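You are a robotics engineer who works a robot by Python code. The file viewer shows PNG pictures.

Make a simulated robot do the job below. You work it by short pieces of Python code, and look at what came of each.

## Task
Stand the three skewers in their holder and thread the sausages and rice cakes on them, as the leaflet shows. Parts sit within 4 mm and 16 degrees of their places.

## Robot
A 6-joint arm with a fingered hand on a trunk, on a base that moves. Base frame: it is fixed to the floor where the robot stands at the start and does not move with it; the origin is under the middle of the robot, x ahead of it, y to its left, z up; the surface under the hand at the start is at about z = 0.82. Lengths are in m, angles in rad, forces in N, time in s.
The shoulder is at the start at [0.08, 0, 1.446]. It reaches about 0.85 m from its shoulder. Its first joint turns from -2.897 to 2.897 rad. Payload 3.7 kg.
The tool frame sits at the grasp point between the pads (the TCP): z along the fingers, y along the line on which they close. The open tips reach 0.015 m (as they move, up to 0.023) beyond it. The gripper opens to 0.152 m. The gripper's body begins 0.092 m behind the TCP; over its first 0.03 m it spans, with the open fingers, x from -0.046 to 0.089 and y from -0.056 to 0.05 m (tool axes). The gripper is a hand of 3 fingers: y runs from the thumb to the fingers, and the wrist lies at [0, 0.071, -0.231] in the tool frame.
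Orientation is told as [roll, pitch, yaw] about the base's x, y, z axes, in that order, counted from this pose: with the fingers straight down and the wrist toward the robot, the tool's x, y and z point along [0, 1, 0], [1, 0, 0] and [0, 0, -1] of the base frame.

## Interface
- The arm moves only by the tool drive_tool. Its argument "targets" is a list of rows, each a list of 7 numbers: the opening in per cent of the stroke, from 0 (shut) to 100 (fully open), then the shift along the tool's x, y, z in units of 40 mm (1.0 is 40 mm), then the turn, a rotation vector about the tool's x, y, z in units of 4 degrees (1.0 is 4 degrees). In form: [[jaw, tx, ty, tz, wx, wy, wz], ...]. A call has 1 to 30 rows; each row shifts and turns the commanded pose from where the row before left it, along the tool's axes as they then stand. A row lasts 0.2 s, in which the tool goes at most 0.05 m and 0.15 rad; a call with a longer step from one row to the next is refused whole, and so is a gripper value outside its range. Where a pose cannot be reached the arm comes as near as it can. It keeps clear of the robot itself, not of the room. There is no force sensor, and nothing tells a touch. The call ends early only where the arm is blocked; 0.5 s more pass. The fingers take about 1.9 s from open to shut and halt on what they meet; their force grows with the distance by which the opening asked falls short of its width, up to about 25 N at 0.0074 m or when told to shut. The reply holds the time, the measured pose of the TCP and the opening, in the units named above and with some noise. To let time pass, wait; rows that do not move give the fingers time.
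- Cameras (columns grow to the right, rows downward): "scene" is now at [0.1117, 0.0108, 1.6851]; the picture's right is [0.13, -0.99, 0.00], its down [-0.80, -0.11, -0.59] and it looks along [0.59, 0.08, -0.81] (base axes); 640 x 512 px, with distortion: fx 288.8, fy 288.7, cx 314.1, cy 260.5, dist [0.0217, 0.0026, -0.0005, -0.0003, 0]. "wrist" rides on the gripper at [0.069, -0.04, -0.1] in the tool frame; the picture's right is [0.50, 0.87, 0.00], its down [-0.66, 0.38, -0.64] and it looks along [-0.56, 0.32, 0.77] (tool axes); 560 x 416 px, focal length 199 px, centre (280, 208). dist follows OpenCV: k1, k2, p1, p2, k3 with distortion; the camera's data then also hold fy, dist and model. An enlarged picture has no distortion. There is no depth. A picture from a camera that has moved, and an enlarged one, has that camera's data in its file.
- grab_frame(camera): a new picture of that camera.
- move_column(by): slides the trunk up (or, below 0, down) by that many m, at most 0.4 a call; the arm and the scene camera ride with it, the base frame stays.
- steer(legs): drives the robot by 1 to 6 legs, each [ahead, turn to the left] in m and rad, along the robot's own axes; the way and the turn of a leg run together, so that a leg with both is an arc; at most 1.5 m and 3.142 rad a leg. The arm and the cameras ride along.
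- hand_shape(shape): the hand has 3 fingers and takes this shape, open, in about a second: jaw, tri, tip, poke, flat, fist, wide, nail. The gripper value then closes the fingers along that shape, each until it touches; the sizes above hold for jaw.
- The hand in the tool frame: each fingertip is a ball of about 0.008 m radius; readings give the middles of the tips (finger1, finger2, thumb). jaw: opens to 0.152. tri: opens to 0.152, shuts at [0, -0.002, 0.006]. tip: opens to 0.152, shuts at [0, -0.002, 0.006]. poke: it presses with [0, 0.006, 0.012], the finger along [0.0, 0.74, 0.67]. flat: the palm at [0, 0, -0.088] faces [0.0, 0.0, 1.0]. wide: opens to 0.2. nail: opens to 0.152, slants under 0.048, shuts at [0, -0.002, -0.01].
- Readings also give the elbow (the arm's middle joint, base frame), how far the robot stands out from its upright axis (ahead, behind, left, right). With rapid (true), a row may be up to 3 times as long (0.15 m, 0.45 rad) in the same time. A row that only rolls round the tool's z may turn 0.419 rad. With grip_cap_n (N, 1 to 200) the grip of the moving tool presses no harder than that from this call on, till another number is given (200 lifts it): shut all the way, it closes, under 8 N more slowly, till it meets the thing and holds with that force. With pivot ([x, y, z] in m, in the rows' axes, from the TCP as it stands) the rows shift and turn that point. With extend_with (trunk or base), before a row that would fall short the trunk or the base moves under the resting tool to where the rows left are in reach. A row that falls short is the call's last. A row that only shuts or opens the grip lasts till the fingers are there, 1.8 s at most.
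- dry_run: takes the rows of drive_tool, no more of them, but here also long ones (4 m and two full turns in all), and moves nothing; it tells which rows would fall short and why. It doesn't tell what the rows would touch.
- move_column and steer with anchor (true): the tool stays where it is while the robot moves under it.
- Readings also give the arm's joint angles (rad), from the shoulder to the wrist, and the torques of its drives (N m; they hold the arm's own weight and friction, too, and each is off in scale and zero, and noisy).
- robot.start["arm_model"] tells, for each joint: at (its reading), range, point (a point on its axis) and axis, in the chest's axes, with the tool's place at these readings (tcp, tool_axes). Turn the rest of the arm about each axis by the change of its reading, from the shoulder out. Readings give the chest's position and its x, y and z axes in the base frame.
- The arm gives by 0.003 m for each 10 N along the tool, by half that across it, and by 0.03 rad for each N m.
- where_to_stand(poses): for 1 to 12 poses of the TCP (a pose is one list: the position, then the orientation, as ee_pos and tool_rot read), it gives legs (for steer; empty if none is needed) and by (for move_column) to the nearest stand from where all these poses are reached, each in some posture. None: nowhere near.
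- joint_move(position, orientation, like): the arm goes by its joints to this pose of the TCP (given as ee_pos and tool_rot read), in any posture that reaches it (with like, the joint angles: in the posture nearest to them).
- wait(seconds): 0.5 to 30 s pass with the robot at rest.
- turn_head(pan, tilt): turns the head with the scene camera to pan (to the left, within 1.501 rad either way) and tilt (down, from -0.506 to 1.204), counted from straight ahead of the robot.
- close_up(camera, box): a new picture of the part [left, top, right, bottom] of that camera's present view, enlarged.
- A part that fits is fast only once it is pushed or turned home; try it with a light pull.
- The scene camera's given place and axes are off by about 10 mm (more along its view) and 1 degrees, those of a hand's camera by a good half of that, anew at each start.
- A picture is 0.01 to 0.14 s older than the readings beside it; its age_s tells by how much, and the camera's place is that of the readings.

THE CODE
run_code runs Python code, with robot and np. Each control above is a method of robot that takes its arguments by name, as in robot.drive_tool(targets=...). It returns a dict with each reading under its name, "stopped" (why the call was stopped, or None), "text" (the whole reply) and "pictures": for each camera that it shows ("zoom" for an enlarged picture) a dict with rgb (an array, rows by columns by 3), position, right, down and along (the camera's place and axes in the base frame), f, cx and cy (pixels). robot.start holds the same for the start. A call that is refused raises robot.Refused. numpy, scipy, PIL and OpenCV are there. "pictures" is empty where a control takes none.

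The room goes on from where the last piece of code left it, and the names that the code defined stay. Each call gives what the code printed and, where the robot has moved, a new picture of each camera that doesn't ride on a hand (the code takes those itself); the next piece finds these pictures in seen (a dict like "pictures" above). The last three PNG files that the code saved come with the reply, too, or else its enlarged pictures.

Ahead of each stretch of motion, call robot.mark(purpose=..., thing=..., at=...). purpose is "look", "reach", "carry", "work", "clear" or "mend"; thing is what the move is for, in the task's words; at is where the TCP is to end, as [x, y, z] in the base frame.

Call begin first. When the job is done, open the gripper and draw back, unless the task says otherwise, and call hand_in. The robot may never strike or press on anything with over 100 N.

Request:
begin()

```text
The code runs in /workdir/runs/start0.
time: 0.0
ee_pos: [0.5317, -0.0774, 0.9222]
tool_rot: [0.0, 0.0, -0.002]
finger_gap: 0.1517
shape: jaw
fingertips: [[0.0731, 0.0425, 0.0061], [-0.0732, 0.0421, 0.0061], [0.0001, -0.0837, 0.0061]]
joint angles: [0.147, 0.869, 0.0, 0.45, -0.105, -2.011, -0.157]
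joint torques: [-0.66, 14.57, -0.41, 3.92, 0.0, -0.59, -0.09]
elbow: [0.3573, -0.0422, 1.2507]
trunk travel left (down, up): [-0.807, 0.033]
robot x, y, heading: [-0.0003, 0.0013, 0.003]
stands out: [0.657, 0.268, 0.304, 0.304]
chest position: [0.0011, 0.0014, 1.4462]
chest axes: [[1.0, 0.0, 0.0], [0.0, 1.0, 0.0], [0.0, 0.0, 1.0]]
head pan, tilt: [0.131, 0.937]
at 0 s; pictures: scene
```

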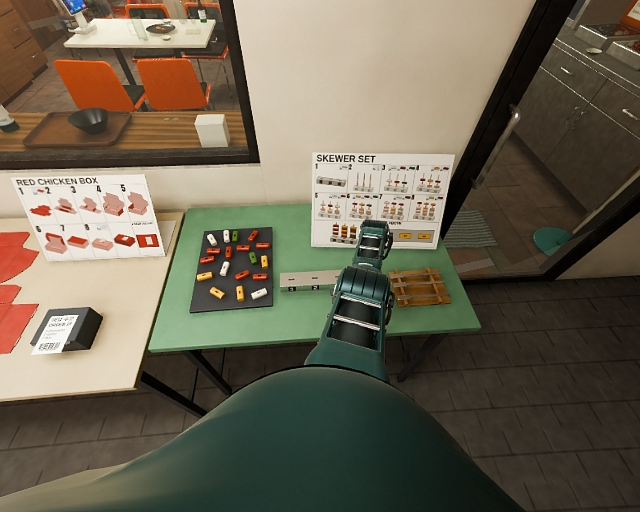

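```python
from PIL import Image
import json
print({k:v for k,v in robot.start.items() if k not in('pictures','text')})
def save(p,name):
    Image.fromarray(np.asarray(p['rgb']).astype(np.uint8)).save(name)
def cu(cam,box,name):
    r=robot.close_up(camera=cam,box=box)
    p=r['pictures']['zoom']; save(p,name); return p
z1=cu('scene',[305,145,460,255],'leaf.png')
z2=cu('scene',[180,218,290,318],'tray.png')
z3=cu('scene',[270,245,460,320],'holder.png')
print({k:(v if k!='rgb' else v.shape) for k,v in z1.items()})
print({k:(v if k!='rgb' else v.shape) for k,v in robot.start['pictures']['scene'].items()})
```

```text
{'stopped': None, 'time': 0.0, 'ee_pos': [0.5317, -0.0774, 0.9222], 'tool_rot': [0.0, 0.0, -0.002], 'finger_gap': 0.1517, 'shape': 'jaw', 'fingertips': [[0.0731, 0.0425, 0.0061], [-0.0732, 0.0421, 0.0061], [0.0001, -0.0837, 0.0061]], 'joint angles': [0.147, 0.869, 0.0, 0.45, -0.105, -2.011, -0.157], 'joint torques': [-0.66, 14.57, -0.41, 3.92, 0.0, -0.59, -0.09], 'elbow': [0.3573, -0.0422, 1.2507], 'trunk travel left (down, up)': [-0.807, 0.033], 'robot x, y, heading': [-0.0003, 0.0013, 0.003], 'stands out': [0.657, 0.268, 0.304, 0.304], 'chest position': [0.0011, 0.0014, 1.4462], 'chest axes': [[1.0, 0.0, 0.0], [0.0, 1.0, 0.0], [0.0, 0.0, 1.0]], 'head pan, tilt': [0.131, 0.937], 'arm_model': {'at': [0.14678, 0.86865, 0.0, 0.45064, -0.10402, -2.0101, -0.15725], 'range': [[-2.86234, 2.86234], [-1.15192, 2.16421], [0.0, 0.0], [0.03491, 2.56563], [-2.86234, 2.86234], [-2.00713, 0.95993], [-3.00197, 3.00197]], 'point': [[0.0799, 0.0, 0.0983], [0.0799, 0.0, 0.0001], [0.1573, -0.0114, -0.0661], [0.3601, -0.0414, -0.1936], [0.4317, -0.052, -0.2484], [0.6022, -0.0772, -0.2927], [0.5572, -0.0772, -0.3463]], 'axis': [[0.0, 0.0, -1.0], [-0.1463, -0.9892, 0.0], [0.0, 0.0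, 0.0], [-0.1463, -0.9892, 0.0], [0.9581, -0.1417, -0.2488], [-0.12, -0.9877, 0.1007], [-0.6428, 0.0, -0.766]], 'slides': [False, False, False, False, False, False, False], 'tcp': [0.5315, -0.0772, -0.5232], 'tool_axes': [[0.0, 1.0, 0.0], [1.0, 0.0, 0.0], [0.0, 0.0, -1.0]]}}
{'position': array([0.1117, 0.0108, 1.6851]), 'right': array([ 0.131 , -0.9914,  0.    ]), 'down': array([-0.7991, -0.1056, -0.5918]), 'along': array([ 0.5867,  0.0776, -0.8061]), 'f': 1198.1, 'cx': 37.8, 'cy': 505.8, 'age_s': 0.079, 'rgb': (512, 640, 3)}
{'position': array([0.1117, 0.0108, 1.6851]), 'right': array([ 0.131 , -0.9914,  0.    ]), 'down': array([-0.7991, -0.1056, -0.5918]), 'along': array([ 0.5867,  0.0776, -0.8061]), 'f': 288.8, 'cx': 314.1, 'cy': 260.5, 'fy': 288.7, 'dist': array([ 0.0217,  0.0026, -0.0005, -0.0003,  0.    ]), 'model': 'radial', 'age_s': 0.079, 'rgb': (512, 640, 3)}
at 0 s; pictures: leaf.png, tray.png, holder.png
```

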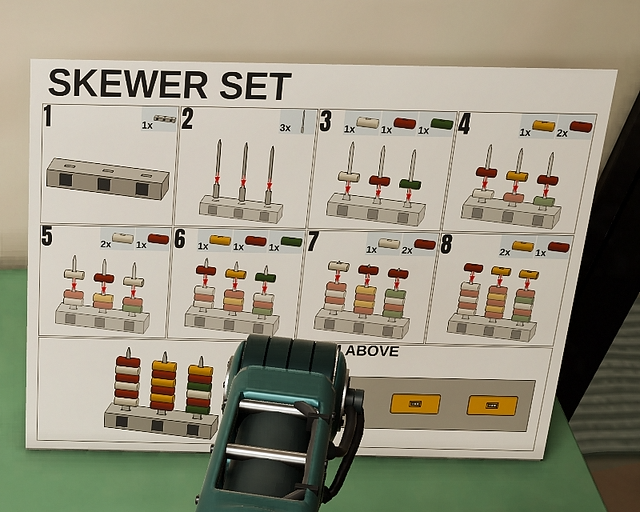

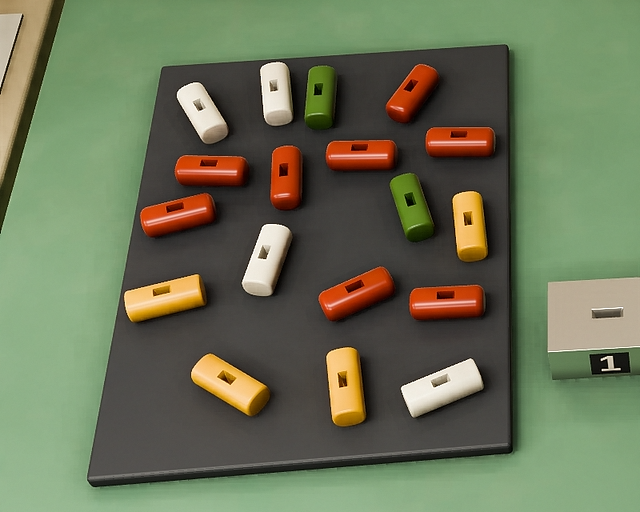

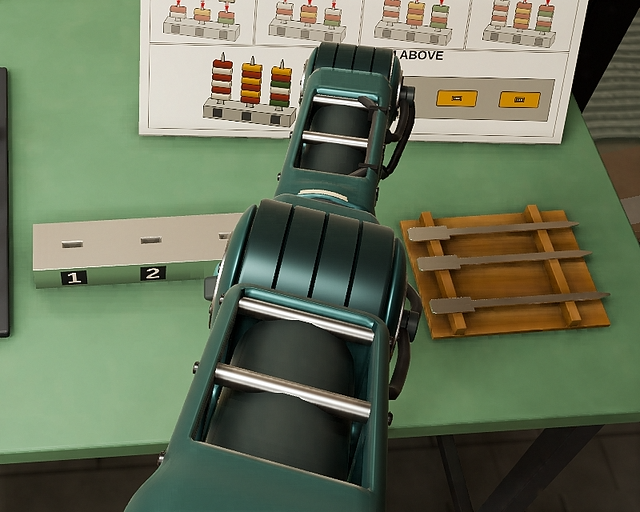

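```python
a=cu('scene',[312,163,386,222],'l1.png')
b=cu('scene',[378,163,452,222],'l2.png')
c=cu('scene',[322,215,366,250],'l3.png')
```

```text
at 0 s; pictures: l1.png, l2.png, l3.png
```

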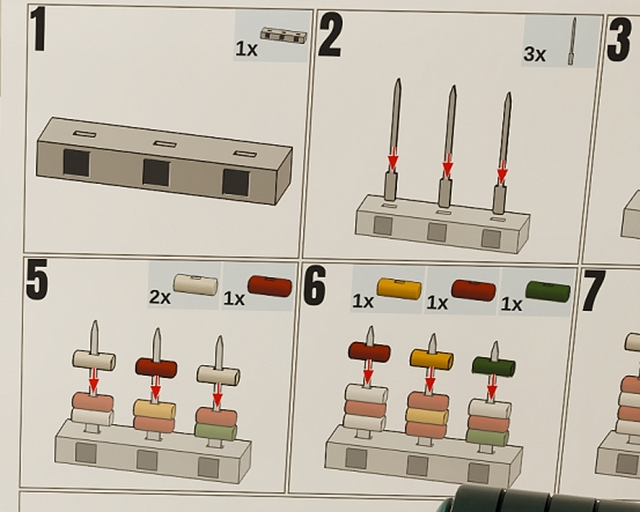

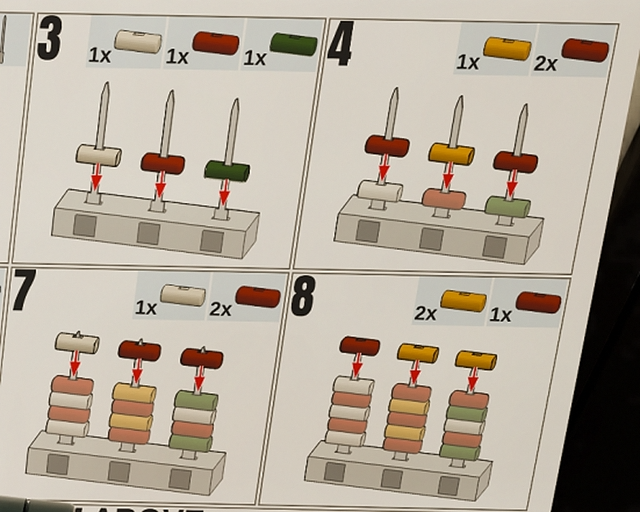

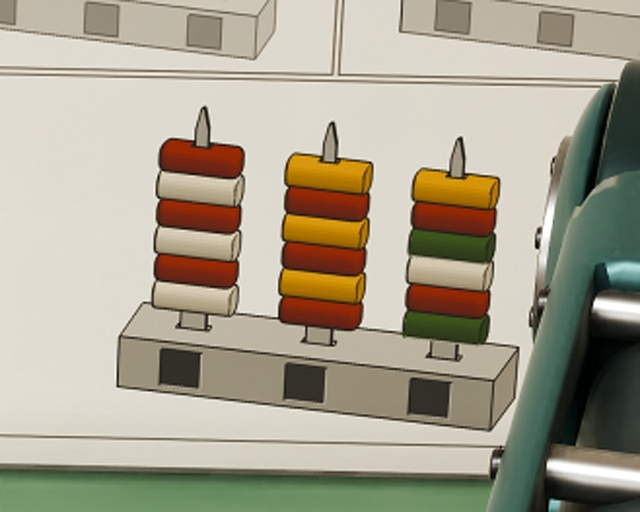

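```python
a=cu('scene',[385,260,455,316],'sk.png')
b=cu('scene',[275,255,345,311],'ho.png')
r=robot.grab_frame(camera='wrist'); w=r['pictures']['wrist']; save(w,'w.png')
print({k:(v if k!='rgb' else v.shape) for k,v in w.items()})
```

```text
{'position': array([ 0.4914, -0.0088,  1.0216]), 'right': array([ 8.665e-01,  4.992e-01, -2.000e-04]), 'down': array([ 0.3823, -0.6632,  0.6434]), 'along': array([ 0.3211, -0.5576, -0.7656]), 'f': 198.8, 'cx': 280.0, 'cy': 208.0, 'age_s': 0.08, 'rgb': (416, 560, 3)}
at 0 s; pictures: sk.png, ho.png, w.png
```

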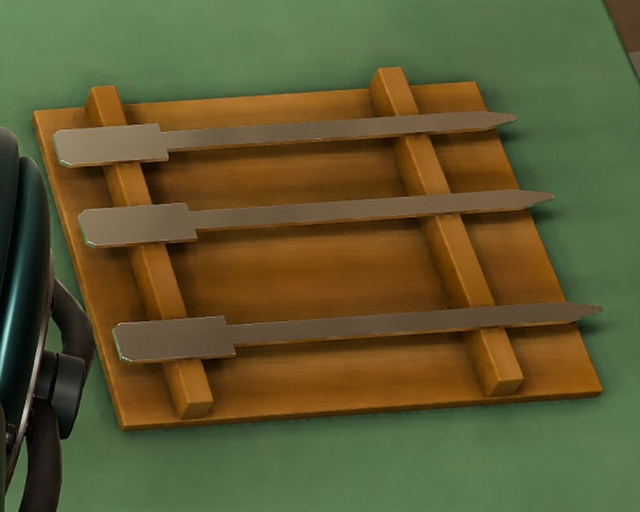

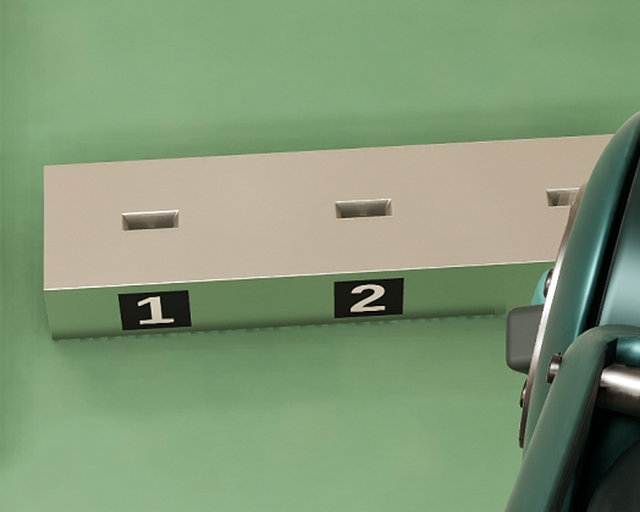

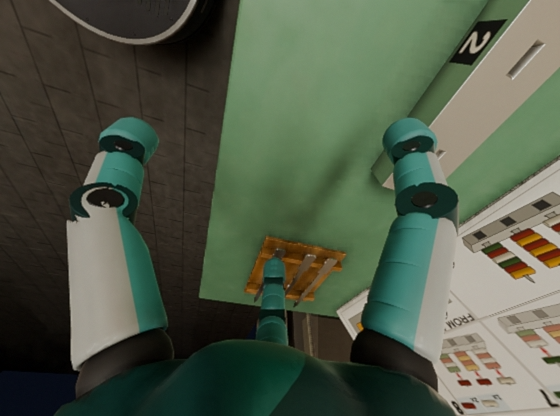

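```python
import cv2
from scipy.spatial.transform import Rotation as Rot
np.set_printoptions(precision=4,suppress=True,linewidth=160)
def ray(p,u,v):
    if 'dist' in p and p.get('dist') is not None:
        K=np.array([[p['f'],0,p['cx']],[0,p.get('fy',p['f']),p['cy']],[0,0,1]])
        x,y=cv2.undistortPoints(np.array([[[u,v]]],float),K,np.array(p['dist']))[0,0]
    else: x,y=(u-p['cx'])/p['f'],(v-p['cy'])/p['f']
    d=x*np.array(p['right'])+y*np.array(p['down'])+np.array(p['along'])
    return np.array(p['position']),d/np.linalg.norm(d)
def hit(p,u,v,z):
    o,d=ray(p,u,v); return o+d*(z-o[2])/d[2]
def proj(p,X):
    d=np.array(X)-p['position']; z=d@p['along']
    return np.stack([p['cx']+p['f']*(d@p['right'])/z,p['cy']+p['f']*(d@p['down'])/z],-1)
def tri(rays):
    A=np.zeros((3,3));b=np.zeros(3)
    for o,d in rays:
        M=np.eye(3)-np.outer(d,d);A+=M;b+=M@o
    X=np.linalg.solve(A,b)
    return X,[np.linalg.norm(np.cross(X-o,d)) for o,d in rays]
SK0,HO0=a,b
print('holder front bottom-left',hit(b,53,339,0.82))
for z in(0.84,0.845,0.85,0.855):
    print(z,[hit(b,*q,z) for q in[(44,289),(44,166),(150,220),(363,208)]])
for z in (0.835,0.845):
  for q in [(55,148),(166,141),(519,117),(80,229),(195,221),(554,197),(114,343),(231,336),(603,309)]:
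    print(q,hit(a,*q,z))
print([hit(a,*q,0.826) for q in [(33,111),(120,427),(602,392),(476,82)]])
print([hit(z2,*q,0.83) for q in [(162,67),(508,44),(512,447),(87,479)]])
w0=w
c1=cu('wrist',[235,225,355,315],'w1.png')
c2=cu('wrist',[420,0,560,104],'w2.png')
c3=cu('wrist',[360,100,480,200],'w3.png')
```

```text
holder front bottom-left [0.5928 0.19   0.82  ]
0.84 [array([0.6023, 0.1934, 0.84  ]), array([0.6563, 0.2044, 0.84  ]), array([0.6374, 0.1596, 0.84  ]), array([0.6534, 0.0803, 0.84  ])]
0.845 [array([0.5994, 0.1923, 0.845 ]), array([0.6531, 0.2033, 0.845 ]), array([0.6343, 0.1588, 0.845 ]), array([0.6502, 0.0799, 0.845 ])]
0.85 [array([0.5965, 0.1912, 0.85  ]), array([0.6499, 0.2021, 0.85  ]), array([0.6312, 0.1579, 0.85  ]), array([0.647 , 0.0794, 0.85  ])]
0.855 [array([0.5936, 0.1901, 0.855 ]), array([0.6467, 0.201 , 0.855 ]), array([0.6281, 0.157 , 0.855 ]), array([0.6438, 0.079 , 0.855 ])]
(55, 148) [ 0.6979 -0.1829  0.835 ]
(166, 141) [ 0.7067 -0.2252  0.835 ]
(519, 117) [ 0.7359 -0.3611  0.835 ]
(80, 229) [ 0.6624 -0.1913  0.835 ]
(195, 221) [ 0.6716 -0.2343  0.835 ]
(554, 197) [ 0.7002 -0.3696  0.835 ]
(114, 343) [ 0.6149 -0.2021  0.835 ]
(231, 336) [ 0.6234 -0.2446  0.835 ]
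(603, 309) [ 0.6528 -0.3809  0.835 ]
(55, 148) [ 0.691  -0.1806  0.845 ]
(166, 141) [ 0.6997 -0.2225  0.845 ]
(519, 117) [ 0.7285 -0.3567  0.845 ]
(80, 229) [ 0.6559 -0.1889  0.845 ]
(195, 221) [ 0.665  -0.2314  0.845 ]
(554, 197) [ 0.6933 -0.3651  0.845 ]
(114, 343) [ 0.609  -0.1996  0.845 ]
(231, 336) [ 0.6174 -0.2416  0.845 ]
(603, 309) [ 0.6465 -0.3763  0.845 ]
[array([ 0.7204, -0.1768,  0.826 ]), array([ 0.5857, -0.2052,  0.826 ]), array([ 0.623 , -0.3796,  0.826 ]), array([ 0.7573, -0.3503,  0.826 ])]
[array([0.8204, 0.5431, 0.83  ]), array([0.8792, 0.2827, 0.83  ]), array([0.5347, 0.204 , 0.83  ]), array([0.4772, 0.4664, 0.83  ])]
at 0 s; pictures: w1.png, w2.png, w3.png
```

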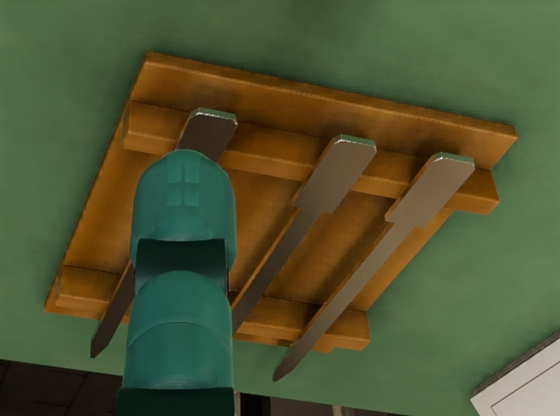

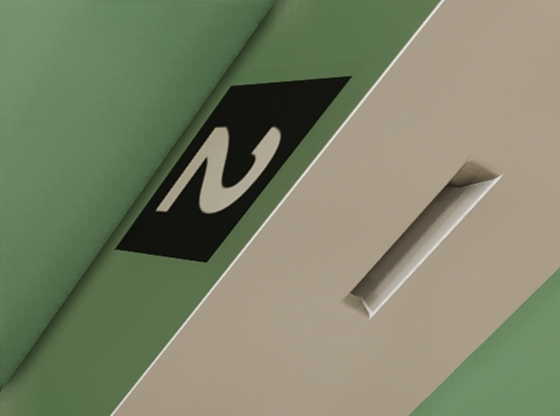

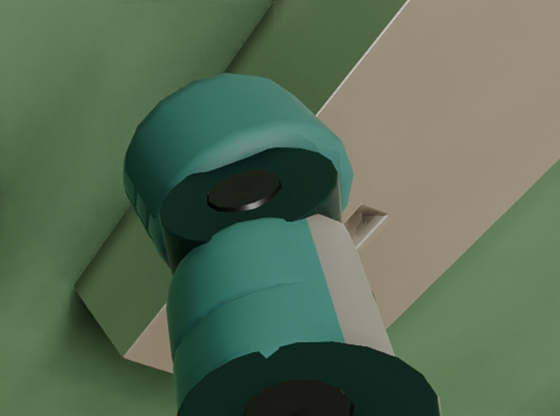

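```python
S0=robot.start['pictures']['scene']
pairs={'slot2':((HO0,363,208),(c2,422,238)),
'lab2 TL':((HO0,334,282),(c2,351,76)),'lab2 TR':((HO0,402,278),(c2,206,262)),'lab2 BL':((HO0,335,319),(c2,231,86)),'lab2 BR':((HO0,403,314),(c2,115,249)),
'board FL':((SK0,33,111),(c1,516,127)),'board NL':((SK0,120,427),(c1,146,52)),'board NR':((SK0,602,392),(c1,45,306)),
'tip far':((SK0,519,117),(c1,275,380)),'tip near':((SK0,603,309),(c1,93,357)),
'tang far':((SK0,55,148),(c1,455,156)),'tang mid':((SK0,80,229),(c1,356,139)),'tang near':((SK0,114,343),(c1,217,112))}
for k,v in pairs.items():
    print(k,*tri([ray(*q) for q in v]))
print('leaflet',hit(z1,25,448,0.82),hit(z1,543,460,0.82))
# leaflet top
for q in[(31,59),(617,70)]:
    o,d=ray(z1,*q); print([o+d*t for t in (0.9,0.95,1.0,1.05)])
AM=robot.start['arm_model']
def fk(q,chest=np.array([0.0011,0.0014,1.4462])):
    T=np.eye(4);pts=[]
    for i in range(7):
        ax=np.array(AM['axis'][i]);p=np.array(AM['point'][i])
        pts.append((T@np.r_[p,1])[:3]+chest)
        if np.linalg.norm(ax)<.5: continue
        R=Rot.from_rotvec(ax/np.linalg.norm(ax)*(q[i]-AM['at'][i])).as_matrix()
        M=np.eye(4);M[:3,:3]=R;M[:3,3]=p-R@p;T=T@M
    return (T@np.r_[AM['tcp'],1])[:3]+chest,T[:3,:3]@np.array(AM['tool_axes']).T,np.array(pts)
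print(fk(AM['at']))
```

```text
slot2 [0.6675 0.081  0.8208] [np.float64(0.001764574573264541), np.float64(0.0017645745732646201)]
lab2 TL [0.6361 0.0893 0.8121] [np.float64(0.0001139543980116724), np.float64(0.0001139543980115826)]
lab2 TR [0.651  0.064  0.7979] [np.float64(0.0009429922274115212), np.float64(0.0009429922274115911)]
lab2 BL [0.6361 0.0892 0.7827] [np.float64(0.0007923198417181332), np.float64(0.000792319841717998)]
lab2 BR [0.6519 0.0638 0.7664] [np.float64(0.00040159174150739945), np.float64(0.0004015917415072048)]
board FL [ 0.7159 -0.1786  0.8256] [np.float64(0.00447566711194693), np.float64(0.004475667111946878)]
board NL [ 0.5816 -0.2037  0.831 ] [np.float64(0.001179529345627053), np.float64(0.0011795293456267134)]
board NR [ 0.6233 -0.3809  0.8227] [np.float64(0.0014288398698332518), np.float64(0.001428839869833138)]
tip far [ 0.7291 -0.3592  0.8399] [np.float64(0.0026370726816324517), np.float64(0.0026370726816325116)]
tip near [ 0.6474 -0.3782  0.8405] [np.float64(0.001652861150658316), np.float64(0.0016528611506580184)]
tang far [ 0.685  -0.1814  0.8471] [np.float64(0.004110247125789763), np.float64(0.004110247125789697)]
tang mid [ 0.6497 -0.1884  0.849 ] [np.float64(0.0031228417880251242), np.float64(0.0031228417880249763)]
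tang near [ 0.6044 -0.1985  0.8491] [np.float64(0.0018222032999018264), np.float64(0.0018222032999016848)]
leaflet [0.8058 0.1146 0.82  ] [ 0.8542 -0.3607  0.82  ]
[array([0.8571, 0.1142, 1.1915]), array([0.8985, 0.1199, 1.164 ]), array([0.9399, 0.1257, 1.1366]), array([0.9813, 0.1314, 1.1092])]
[array([ 0.8361, -0.2689,  1.2301]), array([ 0.8763, -0.2845,  1.2048]), array([ 0.9166, -0.3   ,  1.1796]), array([ 0.9568, -0.3156,  1.1543])]
(array([ 0.5326, -0.0758,  0.923 ]), array([[ 0.,  1.,  0.],
       [ 1.,  0.,  0.],
       [ 0.,  0., -1.]]), array([[ 0.081 ,  0.0014,  1.5445],
       [ 0.081 ,  0.0014,  1.4463],
       [ 0.1584, -0.01  ,  1.3801],
       [ 0.3612, -0.04  ,  1.2526],
       [ 0.4328, -0.0506,  1.1978],
       [ 0.6033, -0.0758,  1.1535],
       [ 0.5583, -0.0758,  1.0999]]))
at 0 s; pictures: none, as the robot has not moved
```

```python
print('table edge',[hit(S0,*q,0.82) for q in[(149,349),(480,328),(187,209),(136,388),(0,402)]])
t1=cu('scene',[190,224,238,262],'t1.png')
t2=cu('scene',[225,270,273,308],'t2.png')
t3=cu('scene',[392,222,440,252],'t3.png')
print(t1['f'],t2['f'],t3['f'])
```

```text
table edge [array([0.3483, 0.5433, 0.82  ]), array([ 0.548 , -0.4587,  0.82  ]), array([0.9397, 0.665 , 0.82  ]), array([0.2404, 0.5269, 0.82  ]), array([0.167 , 0.8625, 0.82  ])]
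3884.7 3858.7 3878.2
at 0 s; pictures: t1.png, t2.png, t3.png
```

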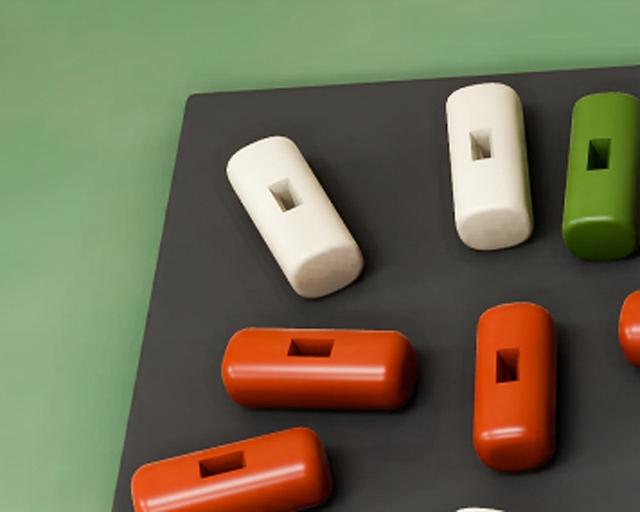

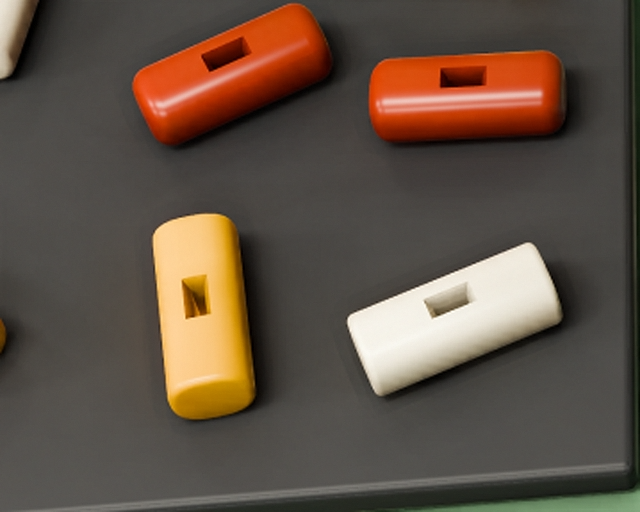

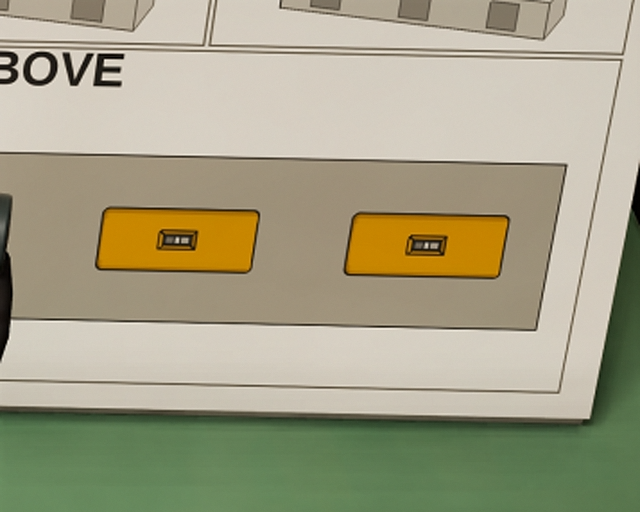

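```python
ZT=0.828
# colour, hole pixel, end pixels (tray picture)
PX=[('W',(199,105),(189,89),(215,133)),('W',(274,85),(274,66),(279,118)),('G',(319,89),(323,69),(318,121)),('R',(411,86),(427,70),(398,114)),
('R',(208,163),(177,170),(247,171)),('R',(284,170),(287,149),(286,203)),('R',(359,147),(327,155),(396,155)),('R',(458,134),(427,142),(495,142)),
('R',(175,208),(143,222),(214,206)),('G',(409,199),(403,178),(420,233)),('Y',(467,218),(467,195),(473,254)),('W',(264,252),(277,229),(256,288)),
('Y',(161,290),(127,306),(204,290)),('R',(354,286),(323,307),(391,280)),('R',(446,295),(411,304),(485,301)),
('Y',(227,377),(199,366),(262,403)),('Y',(343,379),(342,351),(349,418)),('W',(440,380),(406,403),(479,373))]
P=[]
for i,(c,h,e1,e2) in enumerate(PX):
    X=hit(z2,*h,ZT+0.018);d=hit(z2,*e1,ZT+.009)-hit(z2,*e2,ZT+.009)
    ang=np.degrees(np.arctan2(d[1],d[0]))%180
    P.append(dict(c=c,xy=X[:2],ang=ang));print(i,c,X[:2],round(ang,1),round(np.linalg.norm(d),4))
R0=np.array([[0,1,0],[1,0,0],[0,0,-1.]]).T
def Rz(a): return Rot.from_euler('z',a).as_matrix()
def Rtool(rpy): return Rot.from_euler('xyz',rpy).as_matrix()@R0
def rpy_of(R): return Rot.from_matrix(R@R0.T).as_euler('xyz')
def Rdown(yawdeg): return Rz(np.radians(yawdeg))@R0
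AX=[np.array(a)/max(np.linalg.norm(a),1e-9) for a in AM['axis']];PT=[np.array(p) for p in AM['point']]
LO=np.array([r[0] for r in AM['range']]);HI=np.array([r[1] for r in AM['range']]);AT=np.array(AM['at'])
def rv(a,t):
    K=np.array([[0,-a[2],a[1]],[a[2],0,-a[0]],[-a[1],a[0],0]]);return np.eye(3)+np.sin(t)*K+(1-np.cos(t))*K@K
WT=np.array([0,0.0707,-0.2305])
L1=np.linalg.norm(PT[3]-PT[1]);L2=np.linalg.norm(PT[5]-PT[3])
def ik_all(p,R,base):
    # base=(x,y,heading,chest z); analytic, elbow of the present kind
    Rb=Rz(base[2]);p=Rb.T@(np.array(p)-[base[0],base[1],base[3]]);R=Rb.T@R
    W=p+R@WT-PT[1];W0=PT[5]-PT[1];E0=PT[3]-PT[1]
    D=np.linalg.norm(W)
    if D>L1+L2-1e-4: return []
    az=np.arctan2(W[1],W[0]);az0=np.arctan2(W0[1],W0[0]);q=AT.copy();q[0]=AT[0]-(az-az0)
    el=lambda v:np.arctan2(v[2],np.hypot(v[0],v[1]))
    bend=np.arccos((D*D-L1*L1-L2*L2)/(2*L1*L2));bend0=el(W0-E0)-el(E0)
    up=el(W)-np.arctan2(L2*np.sin(bend),L1+L2*np.cos(bend))
    q[1]=AT[1]+up-el(E0);q[3]=AT[3]+bend-bend0
    Ra=rv(AX[0],q[0]-AT[0])@rv(AX[1],q[1]-AT[1])@rv(AX[3],q[3]-AT[3])
    M=Ra.T@R@R0.T
    # zero wrist
    Rw0=rv(AX[4],-AT[4])@rv(AX[5],-AT[5])@rv(AX[6],-AT[6])
    a=AX[4];b=rv(AX[4],-AT[4])@AX[5];B=np.stack([a,b,np.cross(a,b)],1)
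    N=B.T@(M@Rw0.T)@B
    from scipy.spatial.transform import Rotation as RR
    e=RR.from_matrix(N).as_euler('XYX');out=[]
    for s in(0,1):
        f=e if s==0 else np.array([e[0]+np.pi,-e[1],e[2]+np.pi])
        f=(f+np.pi)%(2*np.pi)-np.pi
        qq=q.copy();qq[4:]=f;out.append(qq)
    return out
def margin(q):
    i=[0,1,3,4,5,6];return min(np.min(q[i]-LO[i]),np.min(HI[i]-q[i]))
b0=(0.0011,0.0014,0.0,1.4462)
print(ik_all([0.5326,-0.0758,0.923],R0,b0))
for q in ik_all([0.55,-0.2,0.9],Rdown(192),b0): print(q,fk(q)[:2])
```

```text
0 W [0.7743 0.4924] 40.9 0.0518
1 W [0.8007 0.4432] 21.6 0.0538
2 G [0.8013 0.4084] 12.6 0.0522
3 R [0.8133 0.3407] 167.0 0.0471
4 R [0.7221 0.4673] 96.5 0.0511
5 R [0.723  0.4109] 16.6 0.0503
6 R [0.7508 0.3632] 97.5 0.0506
7 R [0.7722 0.2946] 97.5 0.0502
8 R [0.6799 0.4768] 114.1 0.0495
9 G [0.7093 0.315 ] 28.0 0.0524
10 Y [0.6984 0.2703] 17.9 0.0525
11 W [0.6515 0.4026] 1.2 0.0503
12 Y [0.6119 0.4621] 112.2 0.0514
13 R [0.6322 0.3331] 124.6 0.0486
14 R [0.6333 0.2693] 100.3 0.0503
15 Y [0.5522 0.3954] 66.8 0.0545
16 Y [0.5607 0.3201] 21.2 0.0518
17 W [0.5682 0.2573] 123.9 0.0506
[array([0.1468, 0.8686, 0.    , 0.4506, 3.0376, 2.0101, 2.9844]), array([ 0.1468,  0.8686,  0.    ,  0.4506, -0.104 , -2.0101, -0.1572])]
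[ 0.4955  0.4928  0.      1.091  -2.6469  1.0707 -0.8307] (array([ 0.55, -0.2 ,  0.9 ]), array([[ 0.208 , -0.9781,  0.    ],
       [-0.9781, -0.208 , -0.    ],
       [ 0.    , -0.    , -1.    ]]))
[ 0.4955  0.4928  0.      1.091   0.4947 -1.0707  2.3109] (array([ 0.55, -0.2 ,  0.9 ]), array([[ 0.2079, -0.9782, -0.    ],
       [-0.9782, -0.2079, -0.    ],
       [ 0.    ,  0.    , -1.    ]]))
at 0 s; pictures: none, as the robot has not moved
```

```python
def best(p,R,base):
    s=ik_all(p,R,base)
    if not s: return None,-9
    q=[x for x in s if x[5]<0][0]
    return q,margin(q)
for dz in (0.63,0.53,0.43,0.33,0.23,0.13):
  print('chest over TCP',dz)
  for d in (0.3,0.35,0.4,0.45,0.5,0.55,0.6,0.65):
    s=''
    for Y in range(-180,181,10):
        q,m=best([0.08+d,0,0.85],Rdown(Y),(0,0,0,0.85+dz))
        s+= ' ' if q is None else ('x' if m<0.03 else ('s' if q[5]>-0.3 else '#'))
    print(d,'|'+s+'|')
```

```text
chest over TCP 0.63
0.3 |x#############xxxxxxxxx#############x|
0.35 |x################xxx################x|
0.4 |x##############       ##############x|
0.45 |x#########                 #########x|
0.5 |x####                           ####x|
0.55 |                                     |
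0.6 |                                     |
0.65 |                                     |
chest over TCP 0.53
0.3 |x#########xxxxxxxxxxxxxxxxx#########x|
0.35 |x#########xxxxxxxxxxxxxxxxx#########x|
0.4 |x##########xxxxxxxxxxxxxxx##########x|
0.45 |x############xxxxxxxxxxx############x|
0.5 |x##########               ##########x|
0.55 |x######                       ######x|
0.6 |                                     |
0.65 |                                     |
chest over TCP 0.43
0.3 |x######xxxxxxxxxxxxxxxxxxxxxxx######x|
0.35 |xx######xxxxxxxxxxxxxxxxxxxxx######xx|
0.4 |xx######xxxxxxxxxxxxxxxxxxxxx######xx|
0.45 |x########xxxxxxxxxxxxxxxxxxx########x|
0.5 |x##########xxxxxxxxxxxxxxx##########x|
0.55 |x##########               ##########x|
0.6 |x######                       ######x|
0.65 |                                     |
chest over TCP 0.33
0.3 |xxxxxxxxxxxxxxxxxxxxxxxxxxxxxxxxxxxxx|
0.35 |xxxxxxxxxxxxxxxxxxxxxxxxxxxxxxxxxxxxx|
0.4 |xx###xxxxxxxxxxxxxxxxxxxxxxxxxxx###xx|
0.45 |xx####xxxxxxxxxxxxxxxxxxxxxxxxx####xx|
0.5 |xx######xxxxxxxxxxxxxxxxxxxxx######xx|
0.55 |xx########xxxx         xxxx########xx|
0.6 |x########                   ########x|
0.65 |x####                           ####x|
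chest over TCP 0.23
0.3 |xxxxxxxxxxxxxxxxxxxxxxxxxxxxxxxxxxxxx|
0.35 |xxxxxxxxxxxxxxxxxxxxxxxxxxxxxxxxxxxxx|
0.4 |xxxxxxxxxxxxxxxxxxxxxxxxxxxxxxxxxxxxx|
0.45 |xxxxxxxxxxxxxxxxxxxxxxxxxxxxxxxxxxxxx|
0.5 |xx##xxxxxxxxxxxxxxxxxxxxxxxxxxxxx##xx|
0.55 |xx#####xxxxxxxx       xxxxxxxx#####xx|
0.6 |xx########                 ########xx|
0.65 |x#####                         #####x|
chest over TCP 0.13
0.3 |xxxxxxxxxxxxxxxxxxxxxxxxxxxxxxxxxxxxx|
0.35 |xxxxxxxxxxxxxxxxxxxxxxxxxxxxxxxxxxxxx|
0.4 |xxxxxxxxxxxxxxxxxxxxxxxxxxxxxxxxxxxxx|
0.45 |xxxxxxxxxxxxxxxxxxxxxxxxxxxxxxxxxxxxx|
0.5 |xxxxxxxxxxxxxxxxxxxxxxxxxxxxxxxxxxxxx|
0.55 |xx##xxxxxxxxxx         xxxxxxxxxx##xx|
0.6 |xx#######                   #######xx|
0.65 |xx###                           ###xx|
at 0 s; pictures: none, as the robot has not moved
```

```python
TH=np.radians(11.6);U=np.array([np.cos(TH),np.sin(TH),0]);V=np.array([-np.sin(TH),np.cos(TH),0]);Z=np.array([0,0,1.])
SL=[np.array([0.631,0.158,0.85])-0.08*i*V for i in range(3)]
def okA(p,Y,base,br=1):
    q,m=best(p,Rdown(Y),base)
    if q is None or q[6]*br<0: return -1
    return min(m,(q[3]-0.2))
res=[]
for su in (0.22,0.26,0.30,0.34,0.38):
  for sv in (0.05,0.1,0.15,0.2,0.25,0.3,0.35,0.4):
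    for cz in (1.28,1.32,1.36,1.40,1.44):
        c=(su-0.08)*U+sv*V;base=(c[0],c[1],TH,cz)
        pl=min(okA([*s[:2],z],191.6,base) for s in SL for z in (0.90,1.03))
        bad=[i for i,p in enumerate(P) if max(min(okA([*p['xy'],z],Y,base) for z in (0.843,0.90)) for Y in (p['ang']-90,p['ang']+90))<0.02]
        res.append((len(bad),su,sv,cz,round(pl,2),bad))
for su in (0.22,0.26,0.30,0.34,0.38):
    for r in sorted([r for r in res if r[4]>0.02 and r[1]==su])[:6]: print(r)
print(best([0.55,-0.2,0.9],Rdown(192),b0))
```

```text
(12, 0.22, 0.3, 1.28, np.float64(0.11), [0, 1, 2, 3, 4, 5, 6, 9, 10, 12, 15, 16])
(12, 0.22, 0.3, 1.32, np.float64(0.2), [0, 1, 2, 3, 4, 5, 6, 9, 10, 12, 15, 16])
(13, 0.22, 0.3, 1.36, np.float64(0.08), [0, 1, 2, 3, 4, 5, 6, 7, 9, 10, 12, 15, 16])
(14, 0.22, 0.15, 1.32, np.float64(0.04), [0, 1, 2, 3, 4, 5, 6, 7, 8, 9, 12, 14, 15, 16])
(14, 0.22, 0.15, 1.36, np.float64(0.06), [0, 1, 2, 3, 4, 5, 6, 7, 8, 9, 12, 14, 15, 16])
(14, 0.22, 0.15, 1.4, np.float64(0.09), [0, 1, 2, 3, 4, 5, 6, 7, 8, 9, 10, 12, 14, 15])
(10, 0.26, 0.35, 1.28, np.float64(0.08), [0, 1, 2, 3, 4, 9, 10, 11, 15, 16])
(11, 0.26, 0.3, 1.32, np.float64(0.1), [0, 1, 2, 3, 4, 6, 9, 10, 12, 15, 16])
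(12, 0.26, 0.25, 1.36, np.float64(0.17), [0, 1, 2, 3, 4, 5, 6, 8, 9, 12, 15, 16])
(12, 0.26, 0.3, 1.36, np.float64(0.21), [0, 1, 2, 3, 4, 5, 6, 9, 10, 12, 15, 16])
(12, 0.26, 0.3, 1.4, np.float64(0.32), [0, 1, 2, 3, 4, 5, 6, 9, 10, 12, 15, 16])
(13, 0.26, 0.15, 1.36, np.float64(0.07), [0, 1, 2, 3, 4, 5, 6, 7, 8, 12, 14, 15, 16])
(9, 0.3, 0.35, 1.36, np.float64(0.17), [0, 1, 2, 3, 4, 9, 10, 15, 16])
(10, 0.3, 0.25, 1.4, np.float64(0.22), [0, 1, 2, 3, 4, 6, 8, 12, 15, 16])
(10, 0.3, 0.3, 1.4, np.float64(0.24), [0, 1, 2, 3, 4, 6, 9, 12, 15, 16])
(11, 0.3, 0.2, 1.4, np.float64(0.2), [0, 1, 2, 3, 4, 6, 7, 8, 12, 15, 16])
(11, 0.3, 0.3, 1.36, np.float64(0.13), [0, 1, 2, 3, 4, 6, 9, 10, 12, 15, 16])
(11, 0.3, 0.3, 1.44, np.float64(0.34), [0, 1, 2, 3, 4, 5, 9, 10, 12, 15, 16])
(8, 0.34, 0.3, 1.44, np.float64(0.29), [0, 1, 2, 3, 4, 12, 15, 16])
(9, 0.34, 0.35, 1.4, np.float64(0.2), [0, 1, 2, 3, 4, 9, 10, 15, 16])
(10, 0.34, 0.25, 1.44, np.float64(0.28), [0, 1, 2, 3, 4, 6, 8, 12, 15, 16])
(11, 0.34, 0.1, 1.4, np.float64(0.03), [0, 1, 2, 4, 6, 7, 8, 12, 13, 14, 15])
(11, 0.34, 0.1, 1.44, np.float64(0.07), [0, 1, 2, 3, 4, 6, 7, 8, 12, 14, 15])
(11, 0.34, 0.15, 1.44, np.float64(0.19), [0, 1, 2, 3, 4, 6, 7, 8, 12, 14, 15])
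(8, 0.38, 0.3, 1.4, np.float64(0.1), [0, 1, 4, 9, 10, 12, 15, 16])
(8, 0.38, 0.35, 1.36, np.float64(0.03), [0, 4, 5, 9, 10, 11, 15, 16])
(9, 0.38, 0.25, 1.4, np.float64(0.09), [0, 4, 6, 8, 9, 10, 12, 15, 16])
(9, 0.38, 0.35, 1.44, np.float64(0.12), [0, 1, 2, 3, 4, 9, 10, 15, 16])
(10, 0.38, 0.15, 1.44, np.float64(0.17), [0, 1, 2, 4, 6, 7, 8, 12, 14, 15])
(10, 0.38, 0.2, 1.4, np.float64(0.09), [0, 4, 6, 7, 8, 9, 10, 12, 15, 16])
(array([ 0.4955,  0.4928,  0.    ,  1.091 ,  0.4947, -1.0707,  2.3109]), np.float64(0.6910544836236641))
at 0 s; pictures: none, as the robot has not moved
```

```python
uv=lambda X:np.array([np.dot(X[:2],U[:2]),np.dot(X[:2],V[:2])])
e1=cu('scene',[120,330,260,442],'e1.png')
e2=cu('scene',[370,310,510,422],'e2.png')
e3=cu('wrist',[0,0,260,190],'e3.png')
for q in[(233,393),(203,412),(400,380)]: print(q,uv(hit(S0,*q,0)))
for z in (0.1,0.2,0.3,0.4): print(z,[hit(w0,*q,z) for q in[(60,5),(130,42),(190,20)]])
for i in (0,1,3,4):
  for Y in (P[i]['ang']+90,P[i]['ang']+150):
    print(i,Y,robot.where_to_stand(poses=[[*P[i]['xy'],0.843,0,0,float(np.radians((Y+180)%360-180))]])['text'])
```

```text
(233, 393) [0.4925 0.3991]
(203, 412) [0.4128 0.5447]
(400, 380) [ 0.4938 -0.5153]
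0.1 [array([-0.1748, -0.2892,  0.1   ]), array([ 0.0302, -0.278 ,  0.1   ]), array([ 0.2012, -0.1137,  0.1   ])]
0.2 [array([-0.1025, -0.2588,  0.2   ]), array([ 0.0802, -0.2488,  0.2   ]), array([ 0.2326, -0.1023,  0.2   ])]
0.3 [array([-0.0302, -0.2284,  0.3   ]), array([ 0.1303, -0.2196,  0.3   ]), array([ 0.2641, -0.091 ,  0.3   ])]
0.4 [array([ 0.0421, -0.198 ,  0.4   ]), array([ 0.1803, -0.1904,  0.4   ]), array([ 0.2956, -0.0796,  0.4   ])]
0 130.94086348663836 legs: [[0.0, 0.321], [0.4743, 0.0], [0.0, -0.059]]
by: -0.1
0 190.94086348663836 legs: [[0.0, 0.785], [0.3182, 0.0], [0.0, -0.785]]
by: -0.3
1 111.64093814020698 legs: [[0.0, 0.38], [0.4039, 0.0], [0.0, -0.119]]
by: -0.1
1 171.64093814020697 legs: [[0.0, 0.464], [0.3354, 0.0], [0.0, -0.464]]
by: -0.3
3 257.0284141090086 legs: [[0.0, 0.197], [0.3824, 0.0], [0.0, -0.197]]
by: -0.1
3 317.0284141090086 legs: [[0.0, 0.166], [0.4562, 0.0], [0.0, -0.166]]
by: -0.1
4 186.4916094619968 legs: [[0.0, 0.785], [0.3182, 0.0], [0.0, -0.785]]
by: -0.2
4 246.4916094619968 legs: [[0.0, 0.464], [0.3354, 0.0], [0.0, -0.464]]
by: -0.1
at 0 s; pictures: scene, e1.png, e2.png, e3.png
```

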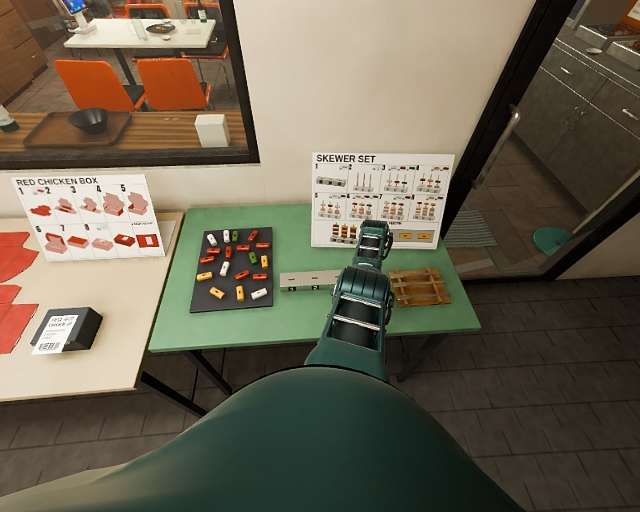

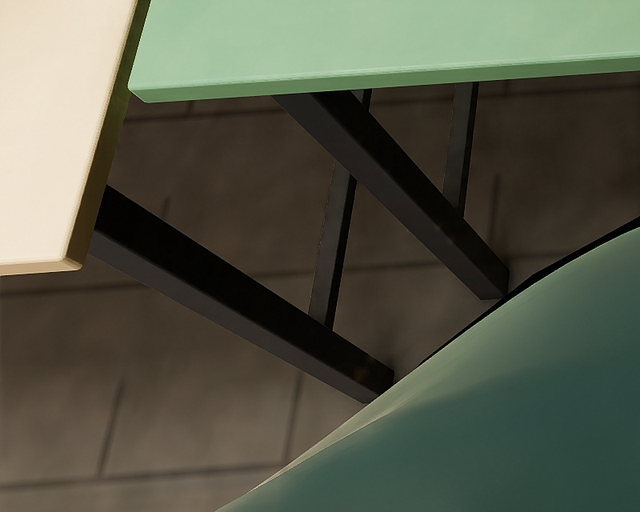

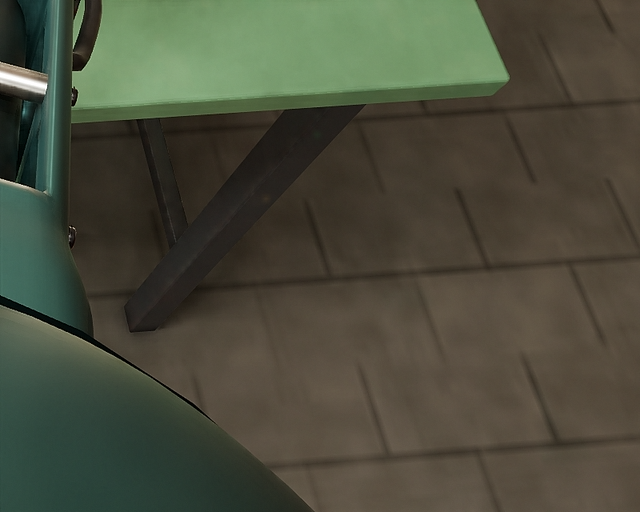

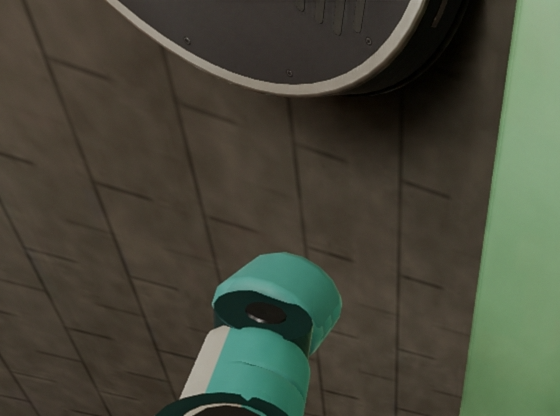

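```python
def stand_xy(legs):
    x,y,h=0,0,0.003
    for a,t in legs:
        x+=a*np.cos(h+t/2);y+=a*np.sin(h+t/2);h+=t
    return x,y,h
for u in (0.9,1.0,1.1,1.2,1.3,1.5):
    p=u*U+0.15*V
    r=robot.where_to_stand(poses=[[p[0],p[1],0.86,0,0,2.8]])
    if r.get('legs') is None: print(u,r['text']);continue
    s=stand_xy(r['legs']);print(u,uv(np.array(s[:2])),s[2],r['by'])
print([uv(hit(e3,*q,0.3)) for q in[(108,0),(200,70),(300,97),(380,70),(425,0)]])
for z in (0.2,0.25,0.3,0.35): print(z,[np.linalg.norm(hit(e3,*q,z)[:2]).round(3) for q in[(108,0),(200,70),(300,97),(380,70),(425,0)]])
```

```text
0.9 [0.3237 0.0877] 0.0030000000000000027 -0.2
1.0 [0.3973 0.0725] 0.0030000000000000027 -0.3
1.1 [0.4708 0.0575] 0.265 -0.3
1.2 legs: None
by: None
1.3 legs: None
by: None
1.5 legs: None
by: None
[array([-0.0959, -0.2151]), array([-0.0096, -0.2512]), array([ 0.1072, -0.2403]), array([ 0.2063, -0.1796]), array([ 0.2566, -0.0982])]
0.2 [np.float64(0.289), np.float64(0.282), np.float64(0.265), np.float64(0.254), np.float64(0.246)]
0.25 [np.float64(0.261), np.float64(0.265), np.float64(0.262), np.float64(0.263), np.float64(0.26)]
0.3 [np.float64(0.236), np.float64(0.251), np.float64(0.263), np.float64(0.274), np.float64(0.275)]
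0.35 [np.float64(0.215), np.float64(0.242), np.float64(0.267), np.float64(0.285), np.float64(0.289)]
at 0 s; pictures: scene
```

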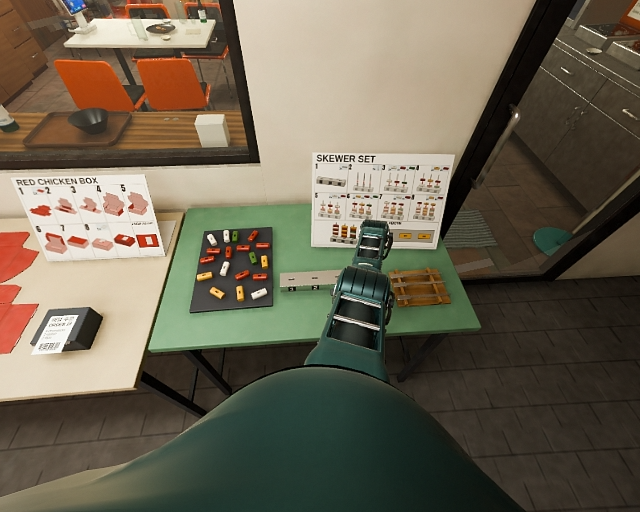

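```python
def mA(p,Y,base):
    q,m=best(p,Rdown(Y),base)
    if q is None: return -1,0
    return min(m,(q[3]-0.25),(-q[5]-0.25)),np.sign(q[6])
def score(base,br):
    YS=[11.6+60*j for j in range(6)]
    PL=np.array([[min((lambda m:m[0] if m[1]==br else -1)(mA([*s[:2],z],Y,base)) for z in (0.90,1.03)) for Y in YS] for s in SL])
    out=[]
    for p in P:
        PK=[min((lambda m:m[0] if m[1]==br else -1)(mA([*p['xy'],z],p['ang']-90+60*j,base)) for z in (0.843,0.92)) for j in range(6)]
        out.append([max(min(PK[j],max(PL[s,j],PL[s,(j+3)%6])) for j in range(6)) for s in range(3)])
    return np.array(out)
res=[]
import time;t0=time.time()
for bu,bv in((0.25,0.18),(0.3,0.14),(0.35,0.1),(0.35,0.0),(0.4,0.08),(0.4,0),(0.3,0.0),(0.25,0.05),(0.35,-0.1)):
  for h in (0,0.6):
    for cz in (1.35,1.40,1.445):
      for br in(1,-1):
        c=bu*U+bv*V;o=score((c[0],c[1],TH+h,cz),br)
        res.append((int((o.max(1)<0.03).sum()),int((o<0.03).sum()),bu,bv,h,cz,br,list(np.where(o.max(1)<0.03)[0])))
print(time.time()-t0)
for r in sorted(res)[:25]: print(r[:7],[int(i) for i in r[7]])
```

```text
5.55674147605896
(1, 21, 0.3, 0.14, 0.6, 1.445, -1) [15]
(2, 22, 0.25, 0.18, 0.6, 1.4, -1) [9, 15]
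(2, 37, 0.35, 0.0, 0, 1.445, 1) [0, 1]
(3, 31, 0.3, 0.0, 0, 1.445, 1) [0, 1, 2]
(6, 28, 0.25, 0.18, 0, 1.445, -1) [0, 1, 2, 3, 4, 15]
(6, 39, 0.35, -0.1, 0.6, 1.445, -1) [0, 1, 2, 4, 5, 10]
(7, 25, 0.25, 0.18, 0.6, 1.445, -1) [0, 1, 2, 3, 4, 9, 15]
(7, 40, 0.35, -0.1, 0, 1.445, -1) [0, 1, 2, 4, 8, 9, 10]
(8, 34, 0.35, 0.0, 0, 1.445, -1) [0, 1, 2, 4, 5, 9, 10, 15]
(8, 44, 0.4, 0, 0.6, 1.445, -1) [0, 1, 2, 5, 9, 10, 12, 15]
(8, 44, 0.4, 0, 0.6, 1.445, 1) [4, 6, 7, 8, 12, 13, 14, 17]
(9, 27, 0.35, 0.1, 0, 1.445, -1) [0, 1, 2, 3, 5, 9, 10, 15, 16]
(9, 36, 0.35, 0.0, 0.6, 1.445, -1) [0, 1, 2, 4, 5, 9, 10, 15, 16]
(9, 36, 0.35, 0.1, 0, 1.445, 1) [0, 4, 6, 7, 8, 12, 13, 14, 15]
(9, 45, 0.3, 0.0, 0.6, 1.4, -1) [0, 1, 2, 4, 5, 9, 10, 15, 16]
(9, 45, 0.35, -0.1, 0.6, 1.445, 1) [0, 1, 2, 3, 5, 9, 10, 15, 16]
(9, 45, 0.4, 0.08, 0, 1.445, 1) [4, 6, 7, 8, 12, 13, 14, 15, 17]
(9, 45, 0.4, 0.08, 0.6, 1.445, -1) [0, 1, 2, 3, 5, 9, 10, 15, 16]
(10, 30, 0.25, 0.18, 0, 1.4, -1) [0, 1, 2, 3, 5, 9, 10, 11, 15, 16]
(10, 30, 0.3, 0.0, 0.6, 1.445, -1) [0, 1, 2, 4, 5, 8, 9, 10, 15, 16]
(10, 30, 0.3, 0.14, 0, 1.4, -1) [0, 1, 2, 3, 5, 9, 10, 11, 15, 16]
(10, 30, 0.3, 0.14, 0, 1.445, -1) [0, 1, 2, 3, 5, 9, 10, 11, 15, 16]
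(10, 30, 0.35, 0.1, 0.6, 1.445, 1) [0, 4, 6, 7, 8, 9, 10, 12, 14, 15]
(10, 38, 0.25, 0.05, 0, 1.4, -1) [0, 1, 2, 3, 4, 5, 9, 10, 15, 16]
(10, 38, 0.25, 0.18, 0, 1.35, -1) [0, 1, 2, 3, 5, 9, 10, 11, 15, 16]
at 0 s; pictures: none, as the robot has not moved
```

```python
from scipy.optimize import linear_sum_assignment as lsa
ORDER=['WRG','RYR','WRW','RYG','WRR','RYY']
def assign(o):
    cols=[(l,s) for l in range(6) for s in range(3)]
    C=np.array([[ (np.exp(-8*o[i,s]) if P[i]['c']==ORDER[l][s] else 1e7) for (l,s) in cols] for i in range(18)])
    r,c=lsa(C);return min(o[i,cols[j][1]] for i,j in zip(r,c)),C[r,c].sum()
def mA(p,Y,base):
    q,m=best(p,Rdown(Y),base)
    if q is None: return -1,0
    return min(m,(q[3]-0.15),(-q[5]-0.15)),np.sign(q[6])
res=[]
for su in (0.3,0.33,0.36,0.39,0.42):
  for sv in (0.0,0.04,0.08,0.12,0.16,0.2,0.24):
    for cz in (1.40,1.425,1.445,1.475):
      for br in(1,-1):
        c=(su-0.08)*U+sv*V;o=score((c[0],c[1],TH,cz),br)
        res.append((*np.round(assign(o),3),su,sv,cz,br,[int(i) for i in np.where(o.max(1)<0.03)[0]]))
for r in sorted(res,key=lambda r:r[1])[:20]: print(r)
```

```text
(np.float64(-0.05), np.float64(10.108), 0.39, 0.24, 1.475, -1, [9, 10, 15])
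(np.float64(-0.122), np.float64(11.505), 0.39, 0.2, 1.475, -1, [15])
(np.float64(-0.108), np.float64(12.359), 0.42, 0.24, 1.475, -1, [9, 10, 15])
(np.float64(-0.105), np.float64(13.026), 0.36, 0.24, 1.445, -1, [9, 10, 15])
(np.float64(-0.159), np.float64(13.192), 0.42, 0.2, 1.475, -1, [15])
(np.float64(-0.14), np.float64(14.559), 0.33, 0.24, 1.425, -1, [9, 10, 15])
(np.float64(-0.13), np.float64(15.515), 0.39, 0.24, 1.445, -1, [9, 10, 15])
(np.float64(-0.19), np.float64(15.658), 0.42, 0.16, 1.475, -1, [15])
(np.float64(-0.194), np.float64(16.322), 0.39, 0.16, 1.475, -1, [15])
(np.float64(-0.155), np.float64(17.186), 0.36, 0.24, 1.425, -1, [9, 10, 15])
(np.float64(-0.181), np.float64(17.695), 0.36, 0.2, 1.445, -1, [15])
(np.float64(-0.16), np.float64(18.313), 0.42, 0.24, 1.445, -1, [9, 10, 15])
(np.float64(-0.21), np.float64(20.274), 0.39, 0.2, 1.445, -1, [15])
(np.float64(-0.187), np.float64(20.339), 0.39, 0.24, 1.425, -1, [9, 10, 15])
(np.float64(-0.283), np.float64(20.815), 0.42, 0.12, 1.475, -1, [])
(np.float64(-0.193), np.float64(21.319), 0.33, 0.24, 1.4, -1, [9, 10, 15])
(np.float64(-0.25), np.float64(23.411), 0.42, 0.2, 1.445, -1, [15])
(np.float64(-0.219), np.float64(24.333), 0.42, 0.24, 1.425, -1, [9, 10, 15])
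(np.float64(-0.223), np.float64(25.284), 0.36, 0.24, 1.4, -1, [9, 10, 15])
(np.float64(-0.228), np.float64(25.583), 0.36, 0.2, 1.425, -1, [15])
at 0 s; pictures: none, as the robot has not moved
```

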